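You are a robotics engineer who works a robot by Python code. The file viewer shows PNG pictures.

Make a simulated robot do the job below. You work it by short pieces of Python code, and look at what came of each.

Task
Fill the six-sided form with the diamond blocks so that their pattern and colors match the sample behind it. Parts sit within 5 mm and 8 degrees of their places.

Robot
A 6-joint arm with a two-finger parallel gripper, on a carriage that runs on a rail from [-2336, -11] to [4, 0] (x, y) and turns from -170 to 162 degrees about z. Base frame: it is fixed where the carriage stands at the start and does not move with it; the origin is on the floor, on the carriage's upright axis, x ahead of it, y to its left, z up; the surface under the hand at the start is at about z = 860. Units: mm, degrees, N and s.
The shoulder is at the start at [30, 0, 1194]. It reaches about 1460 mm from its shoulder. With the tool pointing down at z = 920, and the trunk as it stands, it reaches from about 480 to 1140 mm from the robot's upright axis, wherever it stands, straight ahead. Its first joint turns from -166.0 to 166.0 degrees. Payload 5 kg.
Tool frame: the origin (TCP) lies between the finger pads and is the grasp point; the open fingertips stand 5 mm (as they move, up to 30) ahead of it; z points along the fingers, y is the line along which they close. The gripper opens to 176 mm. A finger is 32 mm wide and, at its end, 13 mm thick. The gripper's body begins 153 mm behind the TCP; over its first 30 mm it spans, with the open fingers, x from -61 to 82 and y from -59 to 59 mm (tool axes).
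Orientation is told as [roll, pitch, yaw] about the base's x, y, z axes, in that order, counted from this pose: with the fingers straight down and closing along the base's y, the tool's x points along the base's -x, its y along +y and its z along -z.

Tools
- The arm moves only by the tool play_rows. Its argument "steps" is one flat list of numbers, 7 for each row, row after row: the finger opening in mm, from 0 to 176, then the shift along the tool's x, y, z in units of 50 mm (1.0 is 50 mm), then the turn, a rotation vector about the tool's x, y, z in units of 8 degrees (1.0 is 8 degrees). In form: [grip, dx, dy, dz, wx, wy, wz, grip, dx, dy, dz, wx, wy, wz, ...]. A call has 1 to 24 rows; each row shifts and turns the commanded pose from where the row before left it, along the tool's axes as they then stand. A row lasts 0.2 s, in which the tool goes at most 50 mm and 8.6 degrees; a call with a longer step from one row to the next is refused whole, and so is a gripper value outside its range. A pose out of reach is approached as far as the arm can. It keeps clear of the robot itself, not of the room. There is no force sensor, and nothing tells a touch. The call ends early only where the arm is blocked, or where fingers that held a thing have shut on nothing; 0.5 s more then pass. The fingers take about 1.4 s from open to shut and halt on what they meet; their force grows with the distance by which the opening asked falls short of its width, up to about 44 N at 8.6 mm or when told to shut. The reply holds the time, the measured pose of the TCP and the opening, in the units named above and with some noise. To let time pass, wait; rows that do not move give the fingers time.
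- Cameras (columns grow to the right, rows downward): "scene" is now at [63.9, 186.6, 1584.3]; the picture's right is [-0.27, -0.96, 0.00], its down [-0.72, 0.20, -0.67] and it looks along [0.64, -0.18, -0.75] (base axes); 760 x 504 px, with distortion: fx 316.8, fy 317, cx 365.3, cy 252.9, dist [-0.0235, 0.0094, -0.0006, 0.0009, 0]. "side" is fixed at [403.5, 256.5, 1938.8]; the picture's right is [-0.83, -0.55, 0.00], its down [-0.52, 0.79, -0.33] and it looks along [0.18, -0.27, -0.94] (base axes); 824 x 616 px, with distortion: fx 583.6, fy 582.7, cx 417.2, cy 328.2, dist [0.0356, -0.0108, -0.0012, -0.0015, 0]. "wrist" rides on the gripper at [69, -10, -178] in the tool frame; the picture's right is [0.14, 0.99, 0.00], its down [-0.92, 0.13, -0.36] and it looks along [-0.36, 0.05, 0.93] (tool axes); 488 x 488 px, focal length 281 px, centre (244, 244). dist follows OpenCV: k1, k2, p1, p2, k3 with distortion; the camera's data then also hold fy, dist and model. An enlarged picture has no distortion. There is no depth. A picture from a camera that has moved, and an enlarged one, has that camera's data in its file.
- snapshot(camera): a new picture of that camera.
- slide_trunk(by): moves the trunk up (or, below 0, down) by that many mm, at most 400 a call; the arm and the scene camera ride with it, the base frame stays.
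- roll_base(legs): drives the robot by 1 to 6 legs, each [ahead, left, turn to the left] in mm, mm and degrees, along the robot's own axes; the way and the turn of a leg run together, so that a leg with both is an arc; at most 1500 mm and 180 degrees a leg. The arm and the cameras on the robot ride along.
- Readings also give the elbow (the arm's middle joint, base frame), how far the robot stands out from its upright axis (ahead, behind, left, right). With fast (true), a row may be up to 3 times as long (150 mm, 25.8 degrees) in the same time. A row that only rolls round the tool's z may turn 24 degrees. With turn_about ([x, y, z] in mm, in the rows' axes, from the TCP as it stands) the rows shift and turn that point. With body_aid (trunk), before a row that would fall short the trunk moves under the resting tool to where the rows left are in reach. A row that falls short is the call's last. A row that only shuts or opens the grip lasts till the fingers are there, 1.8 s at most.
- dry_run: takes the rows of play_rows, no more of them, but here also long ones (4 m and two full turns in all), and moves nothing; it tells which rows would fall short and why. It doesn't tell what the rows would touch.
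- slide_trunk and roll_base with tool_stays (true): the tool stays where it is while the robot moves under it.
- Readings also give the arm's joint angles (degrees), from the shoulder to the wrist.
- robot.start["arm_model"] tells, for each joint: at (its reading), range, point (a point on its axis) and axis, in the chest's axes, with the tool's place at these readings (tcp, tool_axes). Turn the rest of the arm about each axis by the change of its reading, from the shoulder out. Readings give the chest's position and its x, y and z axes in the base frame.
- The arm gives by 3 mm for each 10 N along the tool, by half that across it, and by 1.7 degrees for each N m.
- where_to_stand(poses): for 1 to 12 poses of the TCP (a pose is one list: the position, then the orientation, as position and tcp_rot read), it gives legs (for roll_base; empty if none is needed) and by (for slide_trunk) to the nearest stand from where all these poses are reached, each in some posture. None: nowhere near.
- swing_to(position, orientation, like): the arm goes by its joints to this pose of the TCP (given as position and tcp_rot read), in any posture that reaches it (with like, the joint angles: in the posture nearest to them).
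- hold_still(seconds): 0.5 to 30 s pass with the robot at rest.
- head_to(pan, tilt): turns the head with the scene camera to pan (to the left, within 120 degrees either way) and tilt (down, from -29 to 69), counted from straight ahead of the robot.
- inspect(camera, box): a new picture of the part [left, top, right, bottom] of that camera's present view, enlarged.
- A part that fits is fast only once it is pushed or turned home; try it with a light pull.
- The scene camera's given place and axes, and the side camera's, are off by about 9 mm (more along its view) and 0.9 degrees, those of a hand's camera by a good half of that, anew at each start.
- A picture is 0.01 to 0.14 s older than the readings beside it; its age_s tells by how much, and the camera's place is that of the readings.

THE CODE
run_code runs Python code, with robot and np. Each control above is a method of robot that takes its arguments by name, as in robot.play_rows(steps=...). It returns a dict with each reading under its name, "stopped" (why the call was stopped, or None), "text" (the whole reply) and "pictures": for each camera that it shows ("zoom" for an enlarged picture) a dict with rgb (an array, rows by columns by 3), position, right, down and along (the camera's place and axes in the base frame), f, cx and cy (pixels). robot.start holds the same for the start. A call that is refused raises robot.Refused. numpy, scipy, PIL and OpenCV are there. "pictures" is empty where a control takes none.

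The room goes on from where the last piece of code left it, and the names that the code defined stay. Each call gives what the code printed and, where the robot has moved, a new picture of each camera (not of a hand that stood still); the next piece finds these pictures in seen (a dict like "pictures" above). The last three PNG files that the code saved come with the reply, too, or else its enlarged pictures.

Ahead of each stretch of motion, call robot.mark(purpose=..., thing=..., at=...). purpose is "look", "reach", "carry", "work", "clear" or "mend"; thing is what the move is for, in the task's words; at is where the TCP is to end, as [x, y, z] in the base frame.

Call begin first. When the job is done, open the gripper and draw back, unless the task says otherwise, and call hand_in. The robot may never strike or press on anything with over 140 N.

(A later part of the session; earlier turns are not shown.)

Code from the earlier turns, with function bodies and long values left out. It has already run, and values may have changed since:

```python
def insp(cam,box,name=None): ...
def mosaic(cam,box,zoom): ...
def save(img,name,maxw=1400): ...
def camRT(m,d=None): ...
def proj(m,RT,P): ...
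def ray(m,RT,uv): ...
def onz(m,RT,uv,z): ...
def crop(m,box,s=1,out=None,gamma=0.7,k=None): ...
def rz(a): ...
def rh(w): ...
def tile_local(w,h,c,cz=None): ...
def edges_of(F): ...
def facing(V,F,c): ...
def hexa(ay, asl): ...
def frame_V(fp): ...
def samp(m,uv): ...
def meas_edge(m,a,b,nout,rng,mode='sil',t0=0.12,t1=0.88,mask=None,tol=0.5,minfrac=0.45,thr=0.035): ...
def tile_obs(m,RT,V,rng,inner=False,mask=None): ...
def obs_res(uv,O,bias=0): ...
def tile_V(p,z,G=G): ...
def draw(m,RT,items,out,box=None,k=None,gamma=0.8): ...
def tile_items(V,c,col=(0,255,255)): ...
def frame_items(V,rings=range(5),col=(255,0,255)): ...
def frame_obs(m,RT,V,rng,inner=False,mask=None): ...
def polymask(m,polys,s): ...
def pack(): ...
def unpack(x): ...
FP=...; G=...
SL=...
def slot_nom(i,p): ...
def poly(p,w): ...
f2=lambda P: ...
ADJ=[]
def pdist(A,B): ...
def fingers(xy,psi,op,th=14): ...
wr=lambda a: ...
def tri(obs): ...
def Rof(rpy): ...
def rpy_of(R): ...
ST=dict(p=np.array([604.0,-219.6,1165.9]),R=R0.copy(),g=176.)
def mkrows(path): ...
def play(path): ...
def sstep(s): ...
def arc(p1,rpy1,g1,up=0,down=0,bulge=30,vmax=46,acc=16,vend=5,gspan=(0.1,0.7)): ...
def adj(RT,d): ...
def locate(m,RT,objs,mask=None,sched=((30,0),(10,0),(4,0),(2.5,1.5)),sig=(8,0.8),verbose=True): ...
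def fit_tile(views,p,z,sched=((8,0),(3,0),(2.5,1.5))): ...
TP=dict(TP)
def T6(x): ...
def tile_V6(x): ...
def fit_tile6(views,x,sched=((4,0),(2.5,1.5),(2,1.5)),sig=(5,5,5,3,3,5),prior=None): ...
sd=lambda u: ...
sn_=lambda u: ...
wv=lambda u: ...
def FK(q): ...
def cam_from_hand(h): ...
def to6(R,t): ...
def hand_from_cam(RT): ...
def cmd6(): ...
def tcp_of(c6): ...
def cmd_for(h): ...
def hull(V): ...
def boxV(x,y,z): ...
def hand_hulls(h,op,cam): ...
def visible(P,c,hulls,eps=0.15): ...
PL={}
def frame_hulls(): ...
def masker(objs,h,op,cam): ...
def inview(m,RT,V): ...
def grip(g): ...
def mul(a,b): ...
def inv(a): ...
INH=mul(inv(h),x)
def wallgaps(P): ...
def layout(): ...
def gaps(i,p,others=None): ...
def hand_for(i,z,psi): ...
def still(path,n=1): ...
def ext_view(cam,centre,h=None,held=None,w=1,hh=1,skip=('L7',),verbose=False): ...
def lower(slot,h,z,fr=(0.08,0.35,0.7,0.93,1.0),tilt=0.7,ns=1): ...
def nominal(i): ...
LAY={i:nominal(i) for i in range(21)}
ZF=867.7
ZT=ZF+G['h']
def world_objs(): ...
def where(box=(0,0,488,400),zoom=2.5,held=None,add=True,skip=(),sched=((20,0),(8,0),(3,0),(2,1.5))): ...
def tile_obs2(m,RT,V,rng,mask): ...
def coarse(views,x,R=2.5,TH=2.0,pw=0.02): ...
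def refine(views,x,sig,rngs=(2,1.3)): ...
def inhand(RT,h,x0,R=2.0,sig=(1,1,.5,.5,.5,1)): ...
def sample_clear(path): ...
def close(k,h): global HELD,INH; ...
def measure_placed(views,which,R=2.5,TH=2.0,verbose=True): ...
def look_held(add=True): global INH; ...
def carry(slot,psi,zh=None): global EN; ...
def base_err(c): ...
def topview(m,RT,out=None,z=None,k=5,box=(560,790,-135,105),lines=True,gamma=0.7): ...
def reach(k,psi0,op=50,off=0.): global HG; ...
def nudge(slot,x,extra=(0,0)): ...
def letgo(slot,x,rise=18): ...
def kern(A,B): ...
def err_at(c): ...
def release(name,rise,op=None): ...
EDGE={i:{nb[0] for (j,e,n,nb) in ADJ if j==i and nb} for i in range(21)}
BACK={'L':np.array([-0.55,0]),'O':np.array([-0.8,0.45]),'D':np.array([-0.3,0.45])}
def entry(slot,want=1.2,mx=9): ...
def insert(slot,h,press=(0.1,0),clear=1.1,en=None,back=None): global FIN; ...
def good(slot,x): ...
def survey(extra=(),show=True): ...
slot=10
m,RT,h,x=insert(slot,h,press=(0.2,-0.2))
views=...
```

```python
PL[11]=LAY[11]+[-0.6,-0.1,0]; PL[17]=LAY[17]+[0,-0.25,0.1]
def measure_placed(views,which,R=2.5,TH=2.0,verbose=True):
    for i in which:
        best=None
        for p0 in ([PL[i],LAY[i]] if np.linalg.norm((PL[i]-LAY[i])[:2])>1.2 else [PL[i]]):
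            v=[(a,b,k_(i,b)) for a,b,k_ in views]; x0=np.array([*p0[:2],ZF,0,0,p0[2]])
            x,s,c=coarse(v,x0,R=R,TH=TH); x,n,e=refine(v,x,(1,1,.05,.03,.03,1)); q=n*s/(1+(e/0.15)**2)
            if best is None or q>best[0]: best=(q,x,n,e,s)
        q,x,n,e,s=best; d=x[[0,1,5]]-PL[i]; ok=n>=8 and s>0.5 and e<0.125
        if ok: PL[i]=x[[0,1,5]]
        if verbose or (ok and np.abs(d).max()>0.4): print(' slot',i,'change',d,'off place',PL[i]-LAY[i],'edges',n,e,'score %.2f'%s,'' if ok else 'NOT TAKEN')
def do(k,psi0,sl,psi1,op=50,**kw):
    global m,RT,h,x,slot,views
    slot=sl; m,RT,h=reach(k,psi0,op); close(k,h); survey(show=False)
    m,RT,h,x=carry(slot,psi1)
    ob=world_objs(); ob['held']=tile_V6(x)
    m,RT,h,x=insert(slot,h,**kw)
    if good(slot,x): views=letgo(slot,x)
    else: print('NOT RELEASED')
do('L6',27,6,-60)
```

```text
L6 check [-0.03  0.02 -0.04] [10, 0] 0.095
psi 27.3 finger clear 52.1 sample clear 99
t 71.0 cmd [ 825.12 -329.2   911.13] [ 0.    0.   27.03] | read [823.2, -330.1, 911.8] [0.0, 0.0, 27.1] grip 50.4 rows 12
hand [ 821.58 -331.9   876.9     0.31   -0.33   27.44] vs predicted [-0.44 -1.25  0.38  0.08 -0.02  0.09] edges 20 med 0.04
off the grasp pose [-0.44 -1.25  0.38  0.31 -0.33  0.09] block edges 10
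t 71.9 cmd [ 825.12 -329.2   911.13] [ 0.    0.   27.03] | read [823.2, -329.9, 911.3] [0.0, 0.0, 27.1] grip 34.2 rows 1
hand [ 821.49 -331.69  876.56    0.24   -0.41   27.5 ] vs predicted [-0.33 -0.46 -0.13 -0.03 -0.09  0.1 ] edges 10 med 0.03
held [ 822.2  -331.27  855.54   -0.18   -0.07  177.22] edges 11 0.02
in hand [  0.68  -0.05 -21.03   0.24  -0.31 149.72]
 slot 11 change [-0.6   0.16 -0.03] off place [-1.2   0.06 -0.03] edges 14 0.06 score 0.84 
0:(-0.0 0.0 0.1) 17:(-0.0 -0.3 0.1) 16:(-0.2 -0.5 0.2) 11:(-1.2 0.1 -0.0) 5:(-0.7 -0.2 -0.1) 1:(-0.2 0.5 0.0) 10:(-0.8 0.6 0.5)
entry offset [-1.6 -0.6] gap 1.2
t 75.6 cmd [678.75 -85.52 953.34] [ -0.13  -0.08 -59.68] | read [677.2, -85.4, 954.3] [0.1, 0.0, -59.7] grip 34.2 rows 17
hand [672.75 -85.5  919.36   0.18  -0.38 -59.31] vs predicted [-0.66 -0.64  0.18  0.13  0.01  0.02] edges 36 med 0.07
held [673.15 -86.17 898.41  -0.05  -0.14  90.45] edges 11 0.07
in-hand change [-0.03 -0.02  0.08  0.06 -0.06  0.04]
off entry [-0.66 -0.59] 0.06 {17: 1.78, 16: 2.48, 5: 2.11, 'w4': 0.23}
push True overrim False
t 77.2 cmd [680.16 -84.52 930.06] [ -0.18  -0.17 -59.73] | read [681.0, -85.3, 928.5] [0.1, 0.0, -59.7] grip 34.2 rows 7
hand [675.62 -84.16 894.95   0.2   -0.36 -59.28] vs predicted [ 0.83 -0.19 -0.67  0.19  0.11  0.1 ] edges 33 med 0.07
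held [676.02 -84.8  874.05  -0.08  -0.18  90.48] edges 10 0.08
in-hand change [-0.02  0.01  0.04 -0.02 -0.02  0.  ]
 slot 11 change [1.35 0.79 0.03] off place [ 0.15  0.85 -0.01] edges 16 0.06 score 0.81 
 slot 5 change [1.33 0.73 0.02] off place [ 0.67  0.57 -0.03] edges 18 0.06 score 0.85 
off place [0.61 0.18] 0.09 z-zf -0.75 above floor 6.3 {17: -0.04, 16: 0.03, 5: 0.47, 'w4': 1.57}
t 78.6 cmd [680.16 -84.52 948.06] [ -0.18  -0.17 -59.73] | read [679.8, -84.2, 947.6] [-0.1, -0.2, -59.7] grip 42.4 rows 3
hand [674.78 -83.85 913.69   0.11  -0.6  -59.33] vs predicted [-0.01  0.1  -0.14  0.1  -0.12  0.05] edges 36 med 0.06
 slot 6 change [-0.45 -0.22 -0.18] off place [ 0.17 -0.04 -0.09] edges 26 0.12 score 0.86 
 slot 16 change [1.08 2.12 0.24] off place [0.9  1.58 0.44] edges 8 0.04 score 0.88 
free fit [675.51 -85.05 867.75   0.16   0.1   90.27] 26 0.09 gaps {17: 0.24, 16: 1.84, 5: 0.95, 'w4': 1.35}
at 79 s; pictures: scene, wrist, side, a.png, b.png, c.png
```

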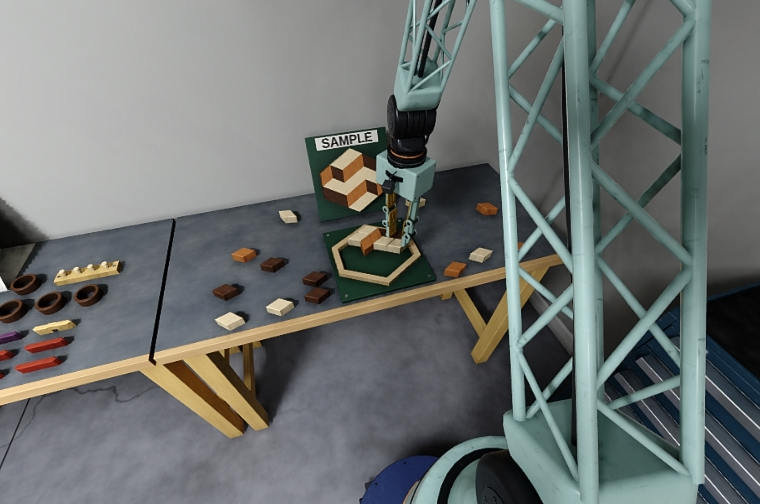

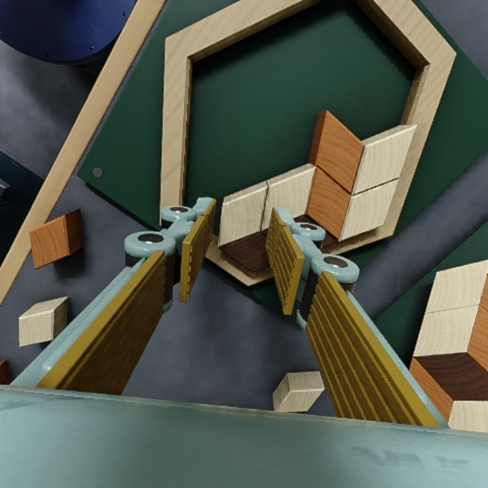

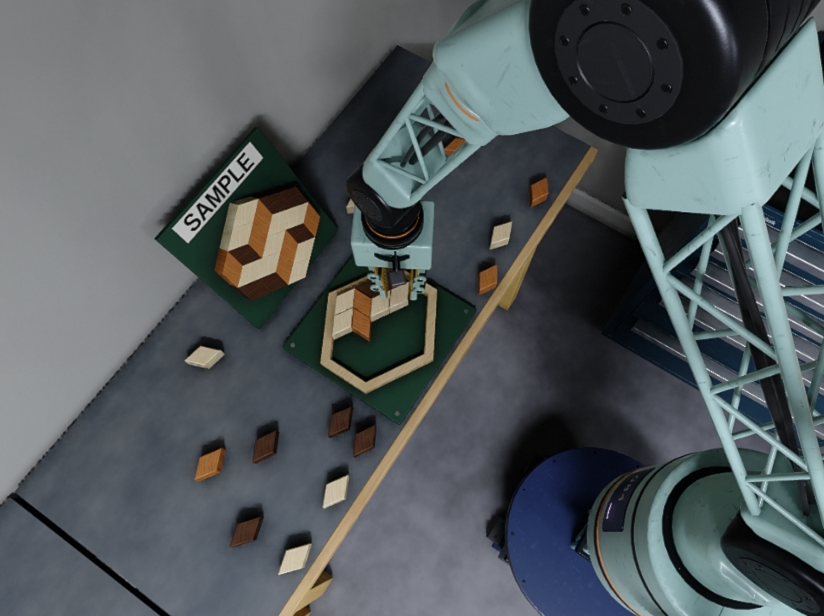

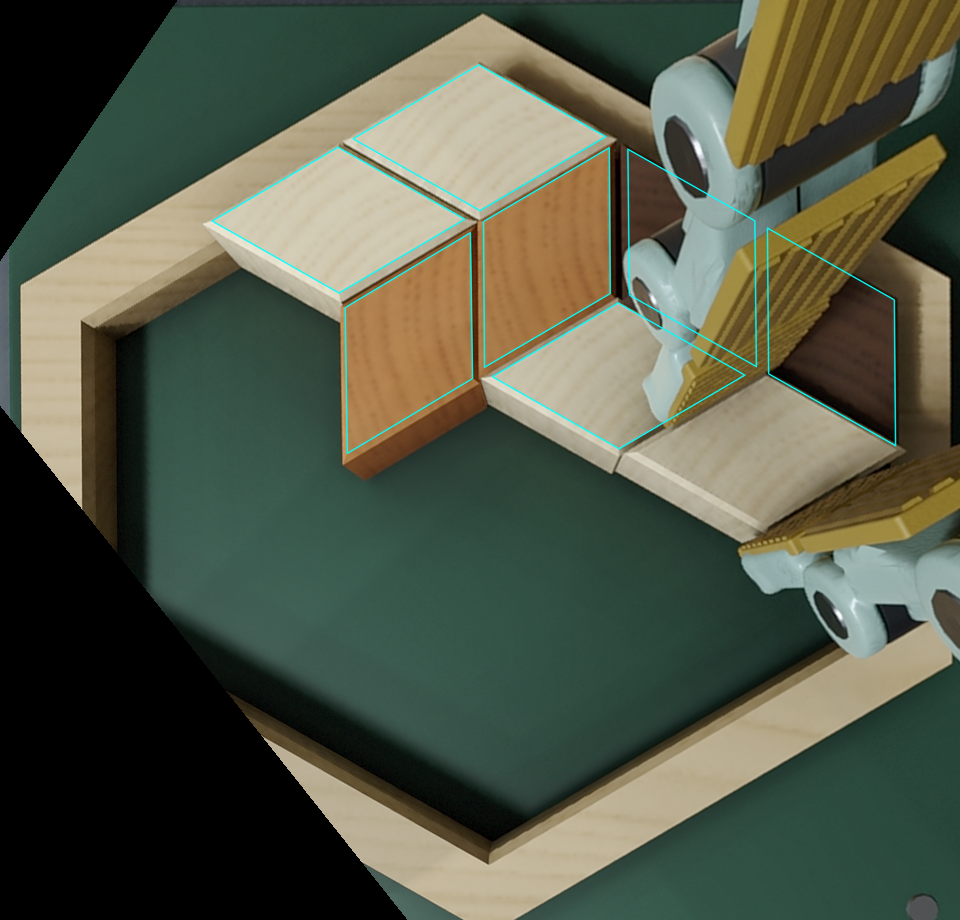

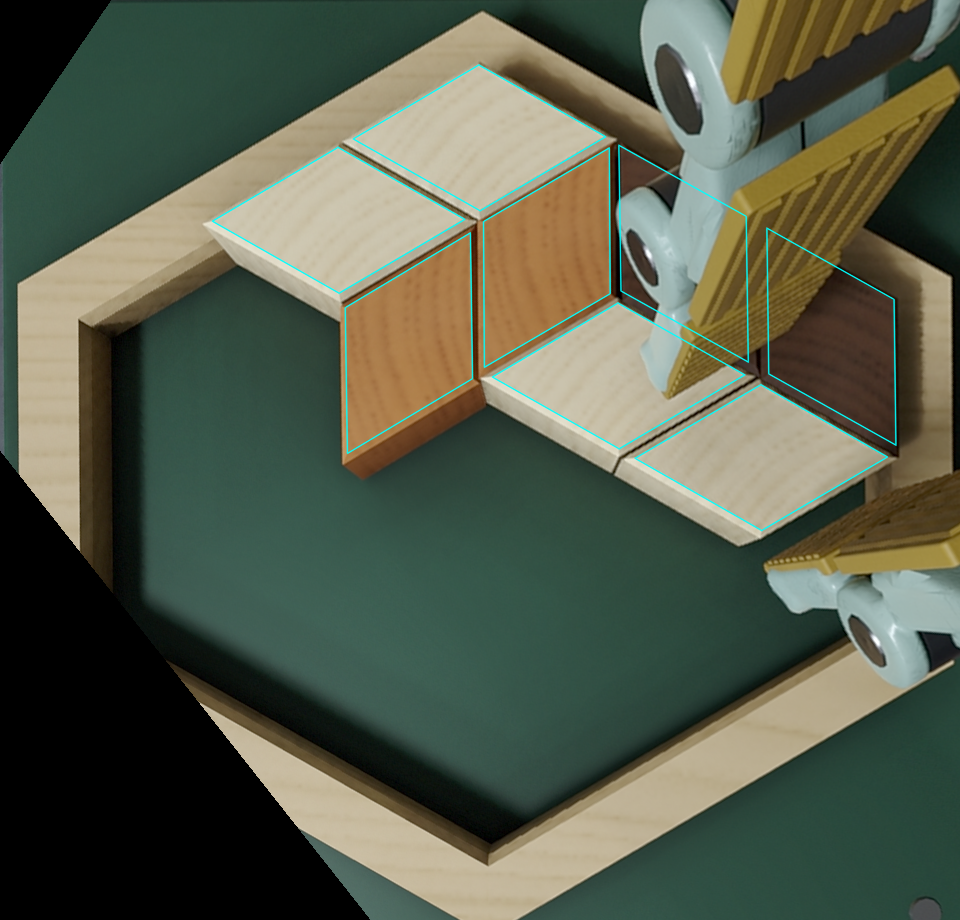

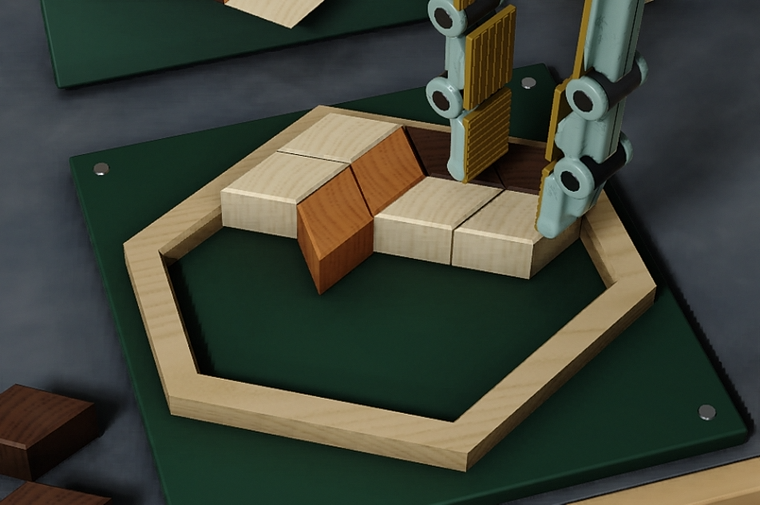

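```python
PL[16]=LAY[16]+[-0.15,-0.45,0.2]
do('L5',-75,4,-60)
```

```text
L5 check [ 0.2  -0.    0.37] [0, 5] 0.042
psi -77.2 finger clear 99.0 sample clear 29
t 81.1 cmd [ 873.12 -222.43  911.07] [  0.     0.   -77.61] | read [871.9, -223.2, 911.2] [-0.1, 0.2, -77.9] grip 50.3 rows 10
hand [ 870.33 -223.45  876.37    0.19   -0.22  -77.46] vs predicted [ 0.15 -0.8  -0.15 -0.03  0.09 -0.27] edges 10 med 0.03
off the grasp pose [ 0.15 -0.8  -0.15  0.19 -0.22 -0.27] block edges 9
t 81.6 cmd [ 873.12 -222.43  911.07] [  0.     0.   -77.61] | read [871.8, -223.1, 911.0] [0.0, 0.1, -77.9] grip 34.1 rows 1
numpy/_core/fromnumeric.py:3860: RuntimeWarning: Mean of empty slice.
  return _methods._mean(a, axis=axis, dtype=dtype,
numpy/_core/_methods.py:144: RuntimeWarning: invalid value encountered in scalar divide
  ret = ret.dtype.type(ret / rcount)
hand [ 870.19 -222.65  876.52    0.22   -0.32  -77.19] vs predicted [ 0. -0.  0. -0.  0. -0.] edges 0 med nan
held [ 870.01 -222.06  855.53   -0.05    0.11   72.93] edges 11 0.08
in hand [ -0.73  -0.12 -20.98   0.3   -0.05 150.13]
0:(0.1 0.1 -0.0) 17:(0.1 -0.3 0.4) 16:(-0.2 -0.5 0.4) 11:(0.1 0.8 -0.0) 5:(0.7 0.5 0.0) 1:(-0.2 0.5 0.0) 10:(-0.8 0.5 0.4) 6:(0.1 -0.1 -0.1)
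entry offset [-2.   0.2] gap 1.2
t 84.2 cmd [678.78 -17.3  953.36] [  0.05   0.13 -60.09] | read [677.6, -16.1, 953.5] [0.0, 0.2, -60.3] grip 34.1 rows 12
hand [673.49 -15.74 919.17   0.12  -0.1  -59.9 ] vs predicted [ 0.19  0.01  0.03 -0.11  0.1  -0.16] edges 33 med 0.05
held [673.06 -15.16 898.24   0.18  -0.07  90.2 ] edges 11 0.07
in-hand change [-0.02 -0.01  0.06  0.03 -0.04 -0.02]
off entry [0.12 0.04] -0.19 {11: 2.31, 5: 2.25, 10: 0.98, 6: 2.32}
push True overrim False
t 85.8 cmd [680.07 -17.47 930.2 ] [  0.12   0.02 -59.98] | read [681.1, -16.8, 929.6] [0.0, 0.2, -60.2] grip 34.1 rows 7
hand [675.27 -15.38 895.28   0.17  -0.17 -59.85] vs predicted [ 0.6   0.59 -0.42 -0.13  0.12 -0.21] edges 33 med 0.05
held [674.87 -14.82 874.39   0.09  -0.02  90.27] edges 10 0.06
in-hand change [ 0.    0.01  0.04 -0.01  0.01  0.02]
off place [-0.07  0.58] -0.12 z-zf -0.43 above floor 6.7 {11: 0.56, 5: 0.86, 10: -0.72, 6: 0.92}
t 87.3 cmd [680.07 -17.47 948.2 ] [  0.12   0.02 -59.98] | read [679.9, -17.4, 949.0] [0.1, 0.2, -60.2] grip 42.6 rows 3
hand [675.52 -15.4  913.69   0.21  -0.2  -59.84] vs predicted [ 0.84  0.56 -0.23 -0.09  0.09 -0.2 ] edges 27 med 0.05
 slot 4 change [-2.06  1.18  1.36] off place [-2.13  1.77  1.24] edges 27 0.07 score 0.85 
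 slot 10 change [ 0.62  0.48 -1.48] off place [-0.23  1.02 -1.06] edges 22 0.06 score 0.83 
free fit [672.76 -13.61 867.75   0.11  -0.03  91.63] 27 0.06 gaps {11: 3.04, 5: 2.67, 10: 1.15, 6: 2.61}
at 87 s; pictures: scene, wrist, side, a.png, b.png, c.png
```

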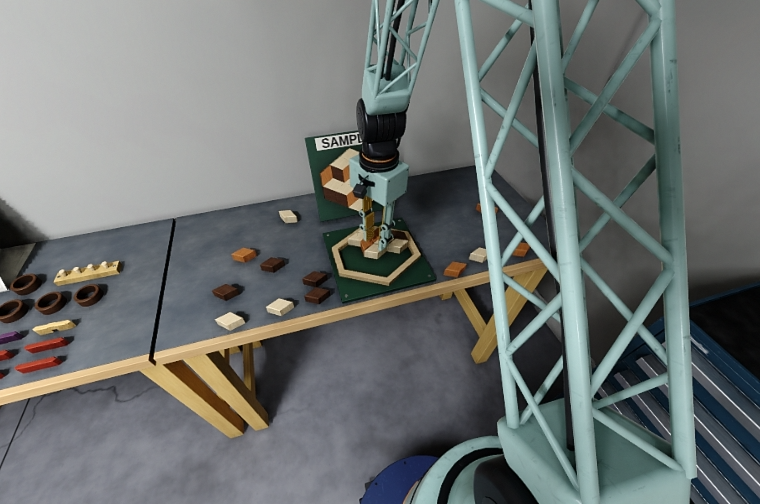

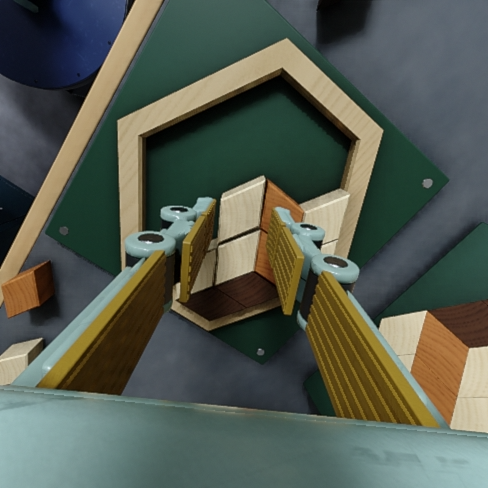

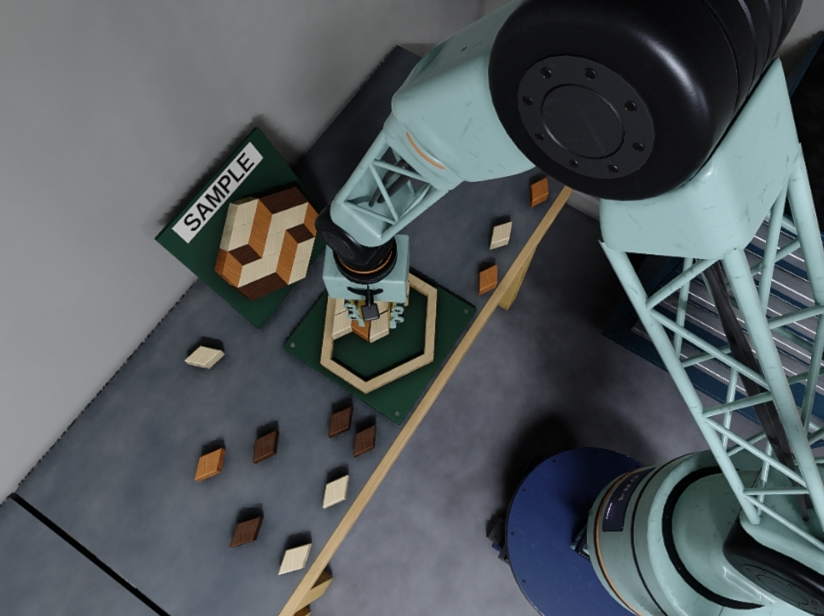

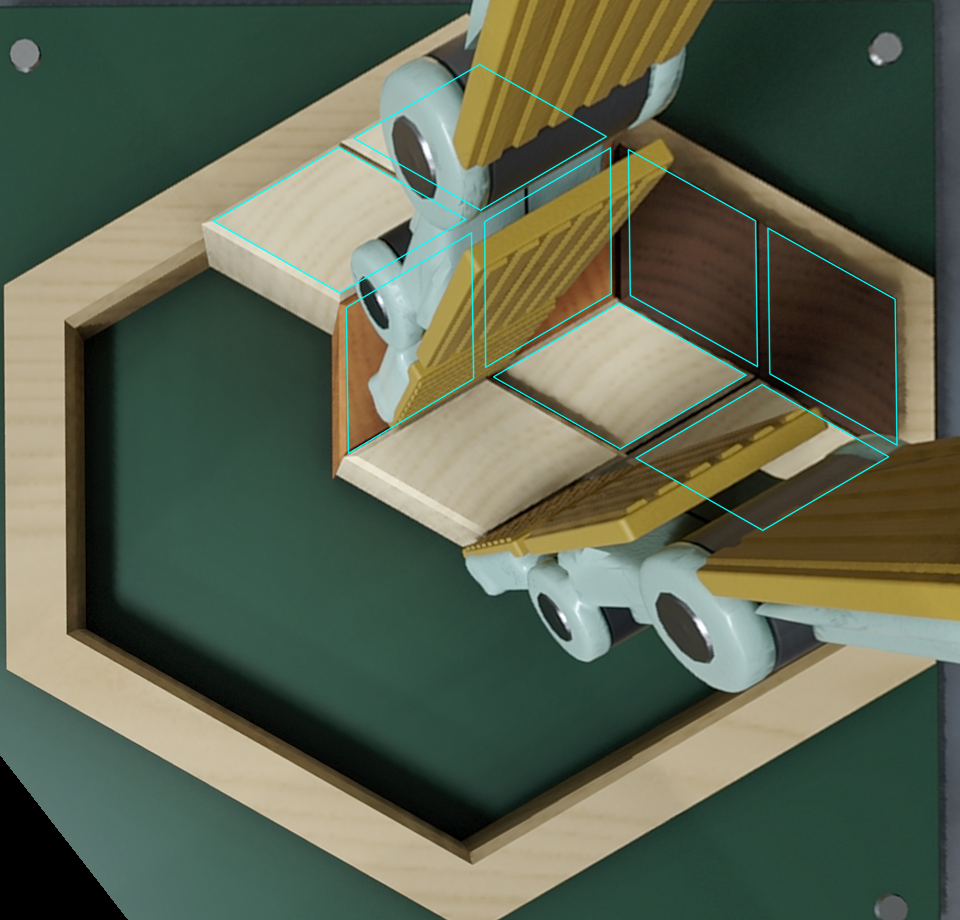

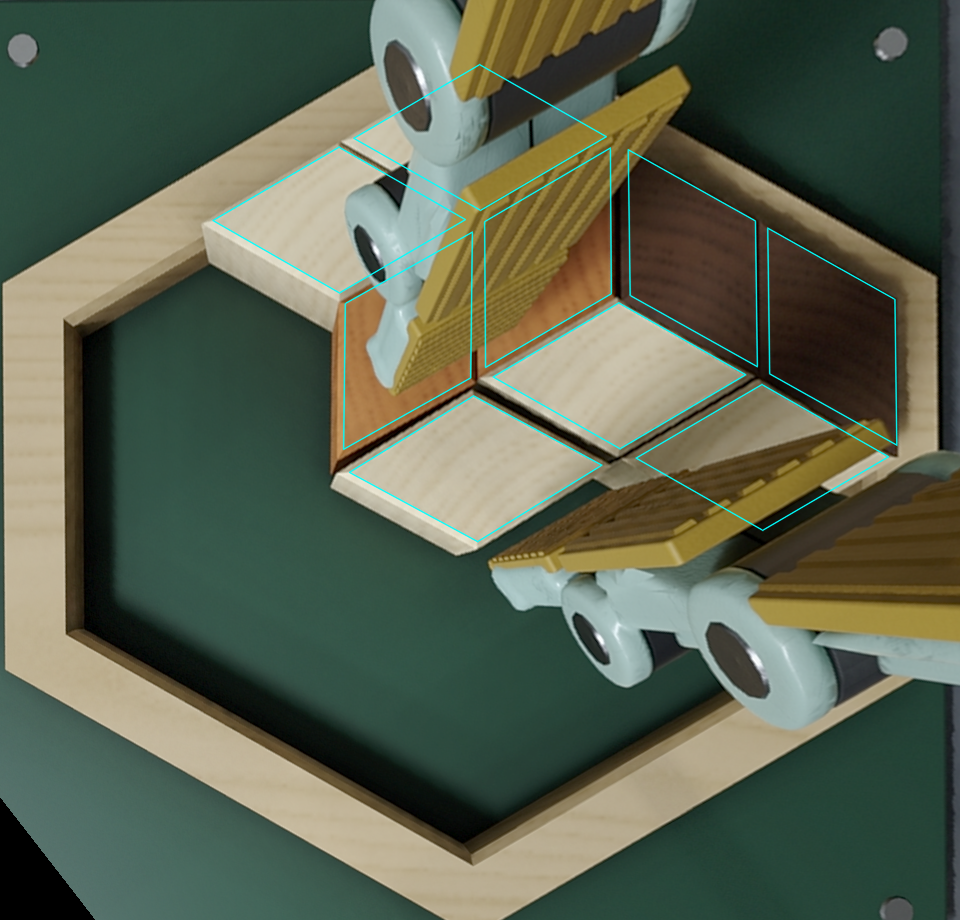

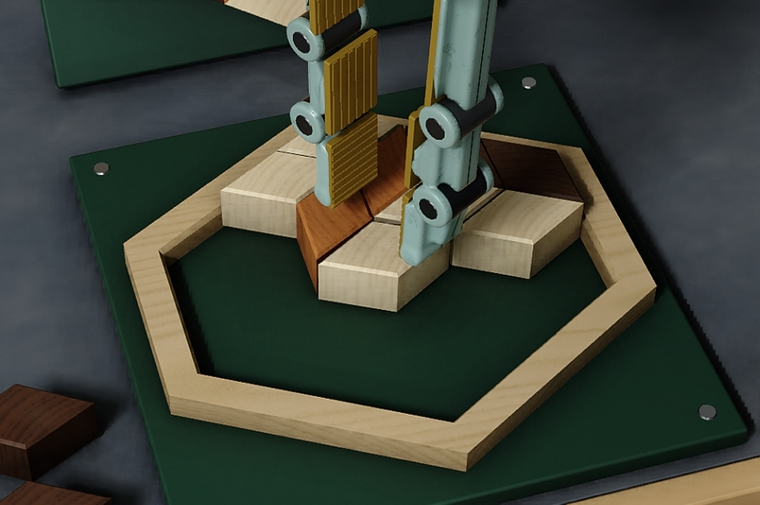

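```python
import warnings; warnings.filterwarnings('ignore')
def close(k,h):
    global INH,HELD
    d=(HG-h)[:3]; r=rpy_of(ST['R']); assert np.abs(d).max()<4; hp=h.copy()
    if np.abs(d[:2]).max()>1.8 or abs(d[2])>0.8: play([(ST['p']+0.8*d,r,ST['g']-6),(ST['p']+0.8*d,r,30)]); hp[:3]+=0.8*d
    else: grip(30)
    assert 32<ST['r']['grip_width']<36
    m,RT,h=where(add=False,skip=(k,))
    if m['q'][0]<12: h=hp; RT=cam_from_hand(h)
    p=TP.pop(k); HELD=k
    a=min([h[5]+s+q for s in (30,-30) for q in (0,180,360,-180)],key=lambda a:abs(a-p[2])); ex=rz(h[5])[:2,0]; xy=h[:2]+ex*((p[:2]-h[:2])@ex)
    x,n,e,mz=inhand(RT,h,[*xy,G['z0'],0,0,a],sig=(1,1,1,.5,.5,1)); INH=mul(inv(h),x); print('in hand',INH)
    draw(mz,RT,tile_items(tile_V6(x),RT[1]),'a.png',k=1.2,gamma=0.6); assert n>=6 and e<0.2 and INH[2]>-22.8
do('D4',-60,15,-120)
```

```text
D4 check [-0.    0.02 -0.04] [10, 10] 0.066
psi -59.4 finger clear 36.8 sample clear 131
t 90.0 cmd [719.86 282.38 911.58] [  0.     0.   -59.75] | read [720.8, 283.1, 911.4] [0.0, 0.0, -59.8] grip 50.6 rows 11
hand [715.41 288.19 876.48   0.1   -0.4  -59.37] vs predicted [ 1.12  0.54 -0.03  0.02 -0.09  0.05] edges 44 med 0.07
off the grasp pose [ 1.12  0.54 -0.03  0.1  -0.4   0.05] block edges 9
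t 90.5 cmd [719.86 282.38 911.58] [  0.     0.   -59.75] | read [720.5, 282.0, 912.0] [0.0, 0.0, -59.8] grip 34.3 rows 1
hand [715.01 287.22 876.77   0.13  -0.37 -59.38] vs predicted [ 0.46 -0.56  0.26  0.05 -0.04  0.03] edges 36 med 0.07
held [714.72 287.78 855.17   0.07  -0.01  90.28] edges 9 0.04
in hand [ -0.77  -0.02 -21.6    0.38  -0.26 149.66]
 !! slot 10 dz -0.15 [ 0.66 -1.37] 5 0.15
0:(0.1 0.1 -0.0) 17:(0.1 -0.3 0.4) 16:(-0.2 -0.5 0.4) 11:(0.1 0.8 -0.0) 5:(0.7 0.6 0.1) 1:(-0.2 0.6 -0.2) 10:(-0.2 1.0 -1.1) 6:(0.2 -0.1 -0.1) 4:(-2.1 1.8 1.2)
entry offset [-0.2  2.6] gap 1.2
t 93.4 cmd [709.26  36.83 954.08] [   0.06   -0.13 -119.63] | read [709.3, 36.1, 952.6] [0.0, -0.1, -119.9] grip 34.3 rows 13
hand [ 704.35   38.08  918.31    0.08   -0.43 -119.53] vs predicted [ 0.19 -1.   -1.44 -0.11 -0.01 -0.26] edges 31 med 0.09
held [704.61  38.65 896.83   0.08   0.09  30.08] edges 9 0.07
in-hand change [-0.01 -0.07  0.12 -0.01  0.02 -0.05]
off entry [ 0.1  -0.94] -0.31 {1: 0.68, 10: 0.49, 4: 2.7, 'w0': -0.53}
push True overrim True
t 95.0 cmd [709.06  35.2  931.13] [   0.13   -0.09 -119.44] | read [708.7, 35.0, 931.3] [0.0, -0.2, -119.4] grip 34.3 rows 7
hand [ 704.16   37.47  896.4     0.06   -0.46 -119.03] vs predicted [ 0.14  0.19  0.06 -0.19 -0.07  0.07] edges 32 med 0.10
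held [704.74  38.01 874.86   0.07   0.17  30.63] edges 6 0.05
in-hand change [-0.14  0.31 -0.05 -0.02  0.05  0.05]
off place [0.03 1.01] 0.24 z-zf 0.60 above floor 7.2 {1: 0.22, 10: -0.44, 4: 2.45, 'w0': -0.32}
t 96.5 cmd [709.06  35.2  949.13] [   0.13   -0.09 -119.44] | read [709.2, 37.7, 948.5] [0.1, -0.2, -119.4] grip 42.6 rows 3
hand [ 704.28   38.47  914.05    0.18   -0.46 -119.05] vs predicted [ 0.25  1.18 -0.5  -0.07 -0.07  0.05] edges 30 med 0.09
 slot 15 change [-0.37  0.1   0.27] off place [-0.33  1.11  0.51] edges 22 0.07 score 0.81 
 slot 10 change [ 0.03 -0.17  0.41] off place [-0.19  0.85 -0.65] edges 17 0.11 score 0.84 
free fit [704.44  38.1  867.79  -0.12  -0.09  30.92] 22 0.06 gaps {1: 0.54, 10: -0.1, 4: 2.19, 'w0': -0.05}
at 96 s; pictures: scene, wrist, side, a.png, b.png, c.png
```

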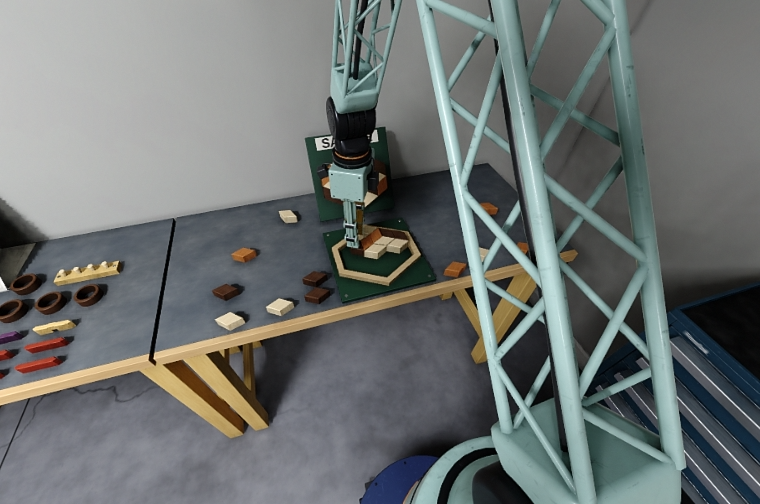

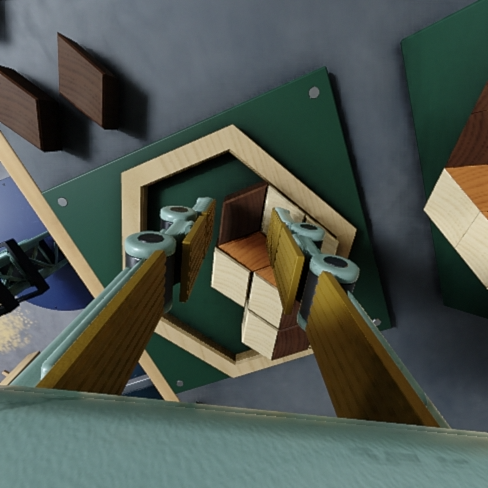

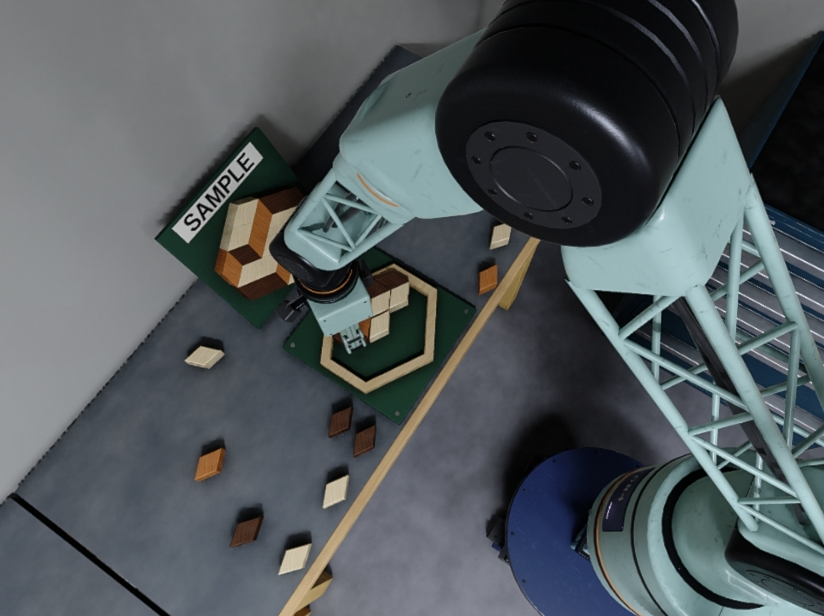

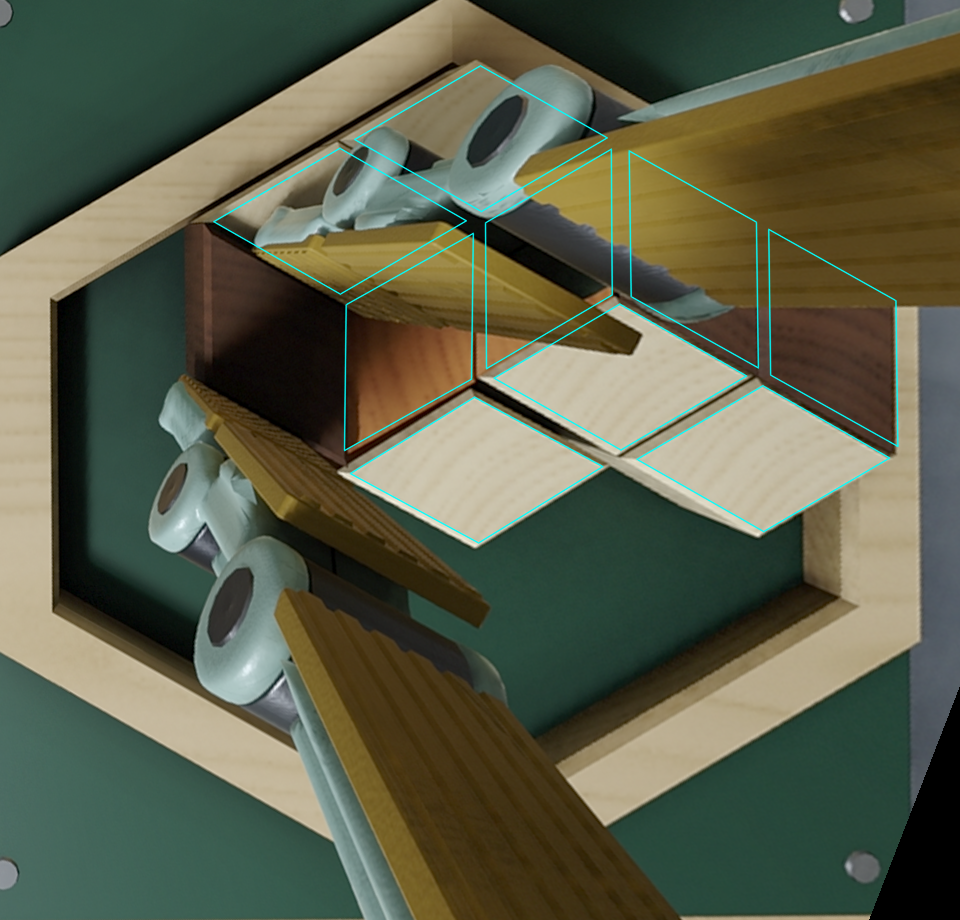

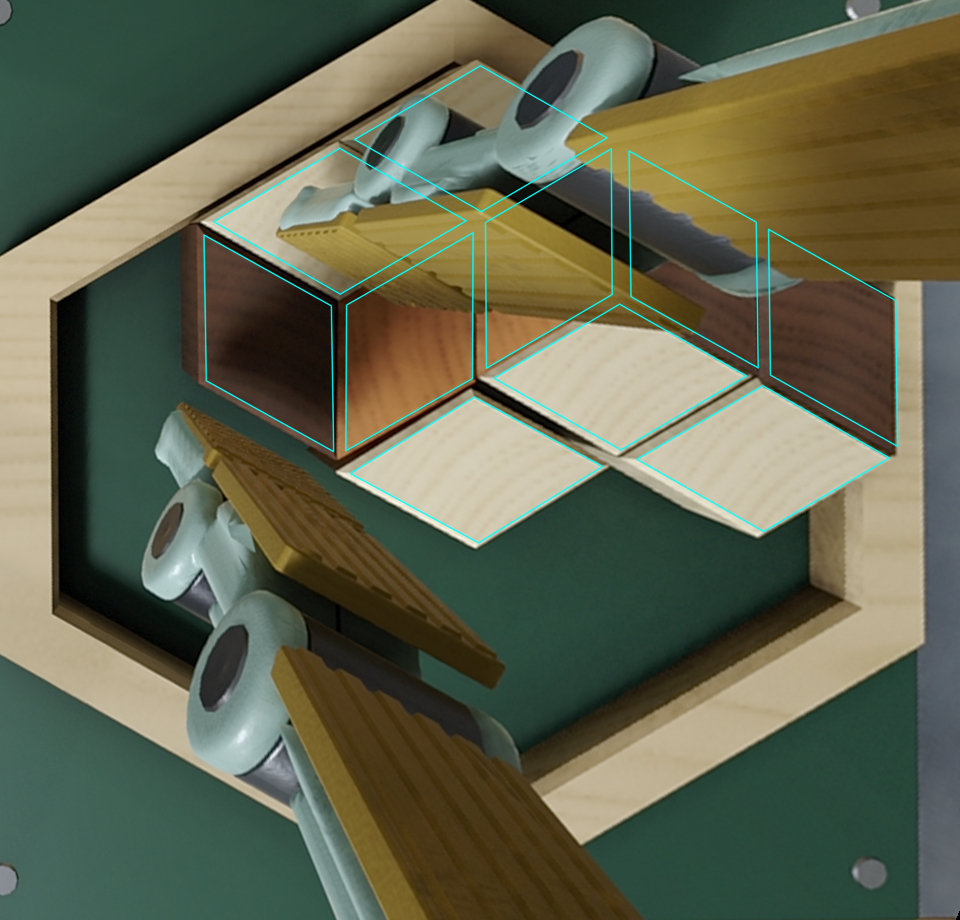

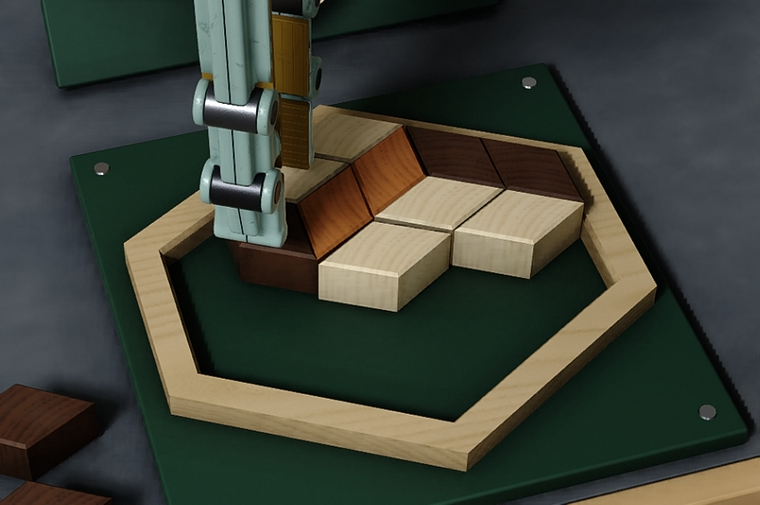

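```python
do('O2',-120,9,-60,press=(0.3,-0.6),back=(-0.5,0.25))
```

```text
O2 check [ 0.08  0.03 -0.05] [11, 11] 0.041
psi -122.5 finger clear 77.4 sample clear 101
t 99.3 cmd [781.96 360.49 911.99] [   0.      0.   -122.83] | read [782.9, 361.5, 910.8] [0.1, 0.1, -122.7] grip 50.3 rows 12
hand [ 777.91  367.61  875.79    0.23   -0.24 -122.47] vs predicted [ 0.69  0.46 -0.73  0.21  0.08 -0.01] edges 22 med 0.13
off the grasp pose [ 0.69  0.46 -0.73  0.23 -0.24 -0.01] block edges 8
t 100.5 cmd [781.96 360.49 911.99] [   0.      0.   -122.83] | read [782.8, 361.4, 910.6] [0.1, 0.1, -122.7] grip 34.2 rows 1
hand [ 777.87  367.59  875.62    0.31   -0.26 -122.38] vs predicted [ 0.42  0.28 -0.66  0.23  0.04  0.09] edges 20 med 0.09
held [777.4  366.91 855.36   0.    -0.09  87.06] edges 11 0.05
in hand [   0.73   -0.15  -20.26    0.15   -0.46 -150.56]
 !! slot 0 dz -0.07 [ 0.71 -0.14] 5 0.05
 !! slot 17 dz 0.14 [-0.61  0.89] 5 0.22
 !! slot 11 dz 0.19 [-0.51 -0.84] 6 0.06
 !! slot 6 dz -0.54 [-0.33  0.42] 7 0.08
0:(0.1 0.1 -0.0) 17:(0.1 -0.3 0.4) 16:(-0.2 -0.5 0.4) 11:(0.2 0.8 -0.0) 5:(0.7 0.6 0.1) 1:(-0.2 0.6 -0.2) 10:(-0.2 0.9 -0.6) 6:(0.2 -0.1 -0.1) 4:(-2.1 1.8 1.2) 15:(-0.3 1.1 0.6)
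entry offset [-0.2  2.4] gap 1.2
t 103.6 cmd [708.87  72.14 952.85] [  0.2   -0.01 -59.38] | read [707.6, 73.2, 953.9] [0.0, 0.1, -59.4] grip 34.2 rows 14
hand [702.81  75.21 919.53   0.21  -0.19 -59.1 ] vs predicted [-1.05  0.29  1.13 -0.15  0.14 -0.04] edges 35 med 0.06
held [703.07  74.55 899.39   0.06  -0.31 150.36] edges 11 0.08
in-hand change [-0.1  -0.04  0.12  0.   -0.11  0.01]
off entry [-1.21  0.37] -0.03 {1: 2.65, 15: 1.64, 'w0': -0.09, 'w1': -1.52}
push True overrim True
t 105.4 cmd [709.07  69.83 929.85] [  0.34  -0.18 -59.37] | read [708.4, 71.4, 929.6] [0.2, -0.3, -59.5] grip 34.2 rows 7
hand [703.75  73.45 895.05   0.41  -0.6  -59.12] vs predicted [-0.36  0.9  -0.15 -0.08 -0.11 -0.08] edges 29 med 0.06
held [704.34  72.08 874.27   0.84   0.89 150.44] edges 11 0.09
in-hand change [ 0.63 -0.14 -0.65  0.74  0.75  0.12]
 slot 1 change [ 0.23 -0.51  0.17] off place [ 0.07  0.05 -0.02] edges 10 0.12 score 0.84 
 slot 10 change [-0.01 -0.64  0.63] off place [-0.2   0.21 -0.02] edges 12 0.06 score 0.86 
 slot 15 change [ 0.19 -1.19 -0.83] off place [-0.08 -0.11 -0.26] edges 9 0.04 score 0.89 
off place [-0.13  0.3 ] 0.05 z-zf -1.33 above floor 6.6 {1: 0.68, 15: 0.61, 'w0': 0.03, 'w1': 0.97}
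t 106.6 cmd [709.07  69.83 947.85] [  0.34  -0.18 -59.37] | read [710.1, 69.8, 949.1] [0.4, -0.3, -59.5] grip 42.4 rows 3
hand [704.46  71.99 913.91   0.53  -0.52 -59.1 ] vs predicted [ 0.35 -0.57  0.51  0.05 -0.03 -0.06] edges 29 med 0.06
 slot 9 change [-0.58 -0.26  1.4 ] off place [-0.71  0.04  1.45] edges 29 0.08 score 0.82 
free fit [703.72  71.96 867.75   0.23   0.19 -28.15] 29 0.06 gaps {1: 1.13, 15: 0.12, 'w0': -0.07, 'w1': 0.98}
at 107 s; pictures: scene, wrist, side, a.png, b.png, c.png
```

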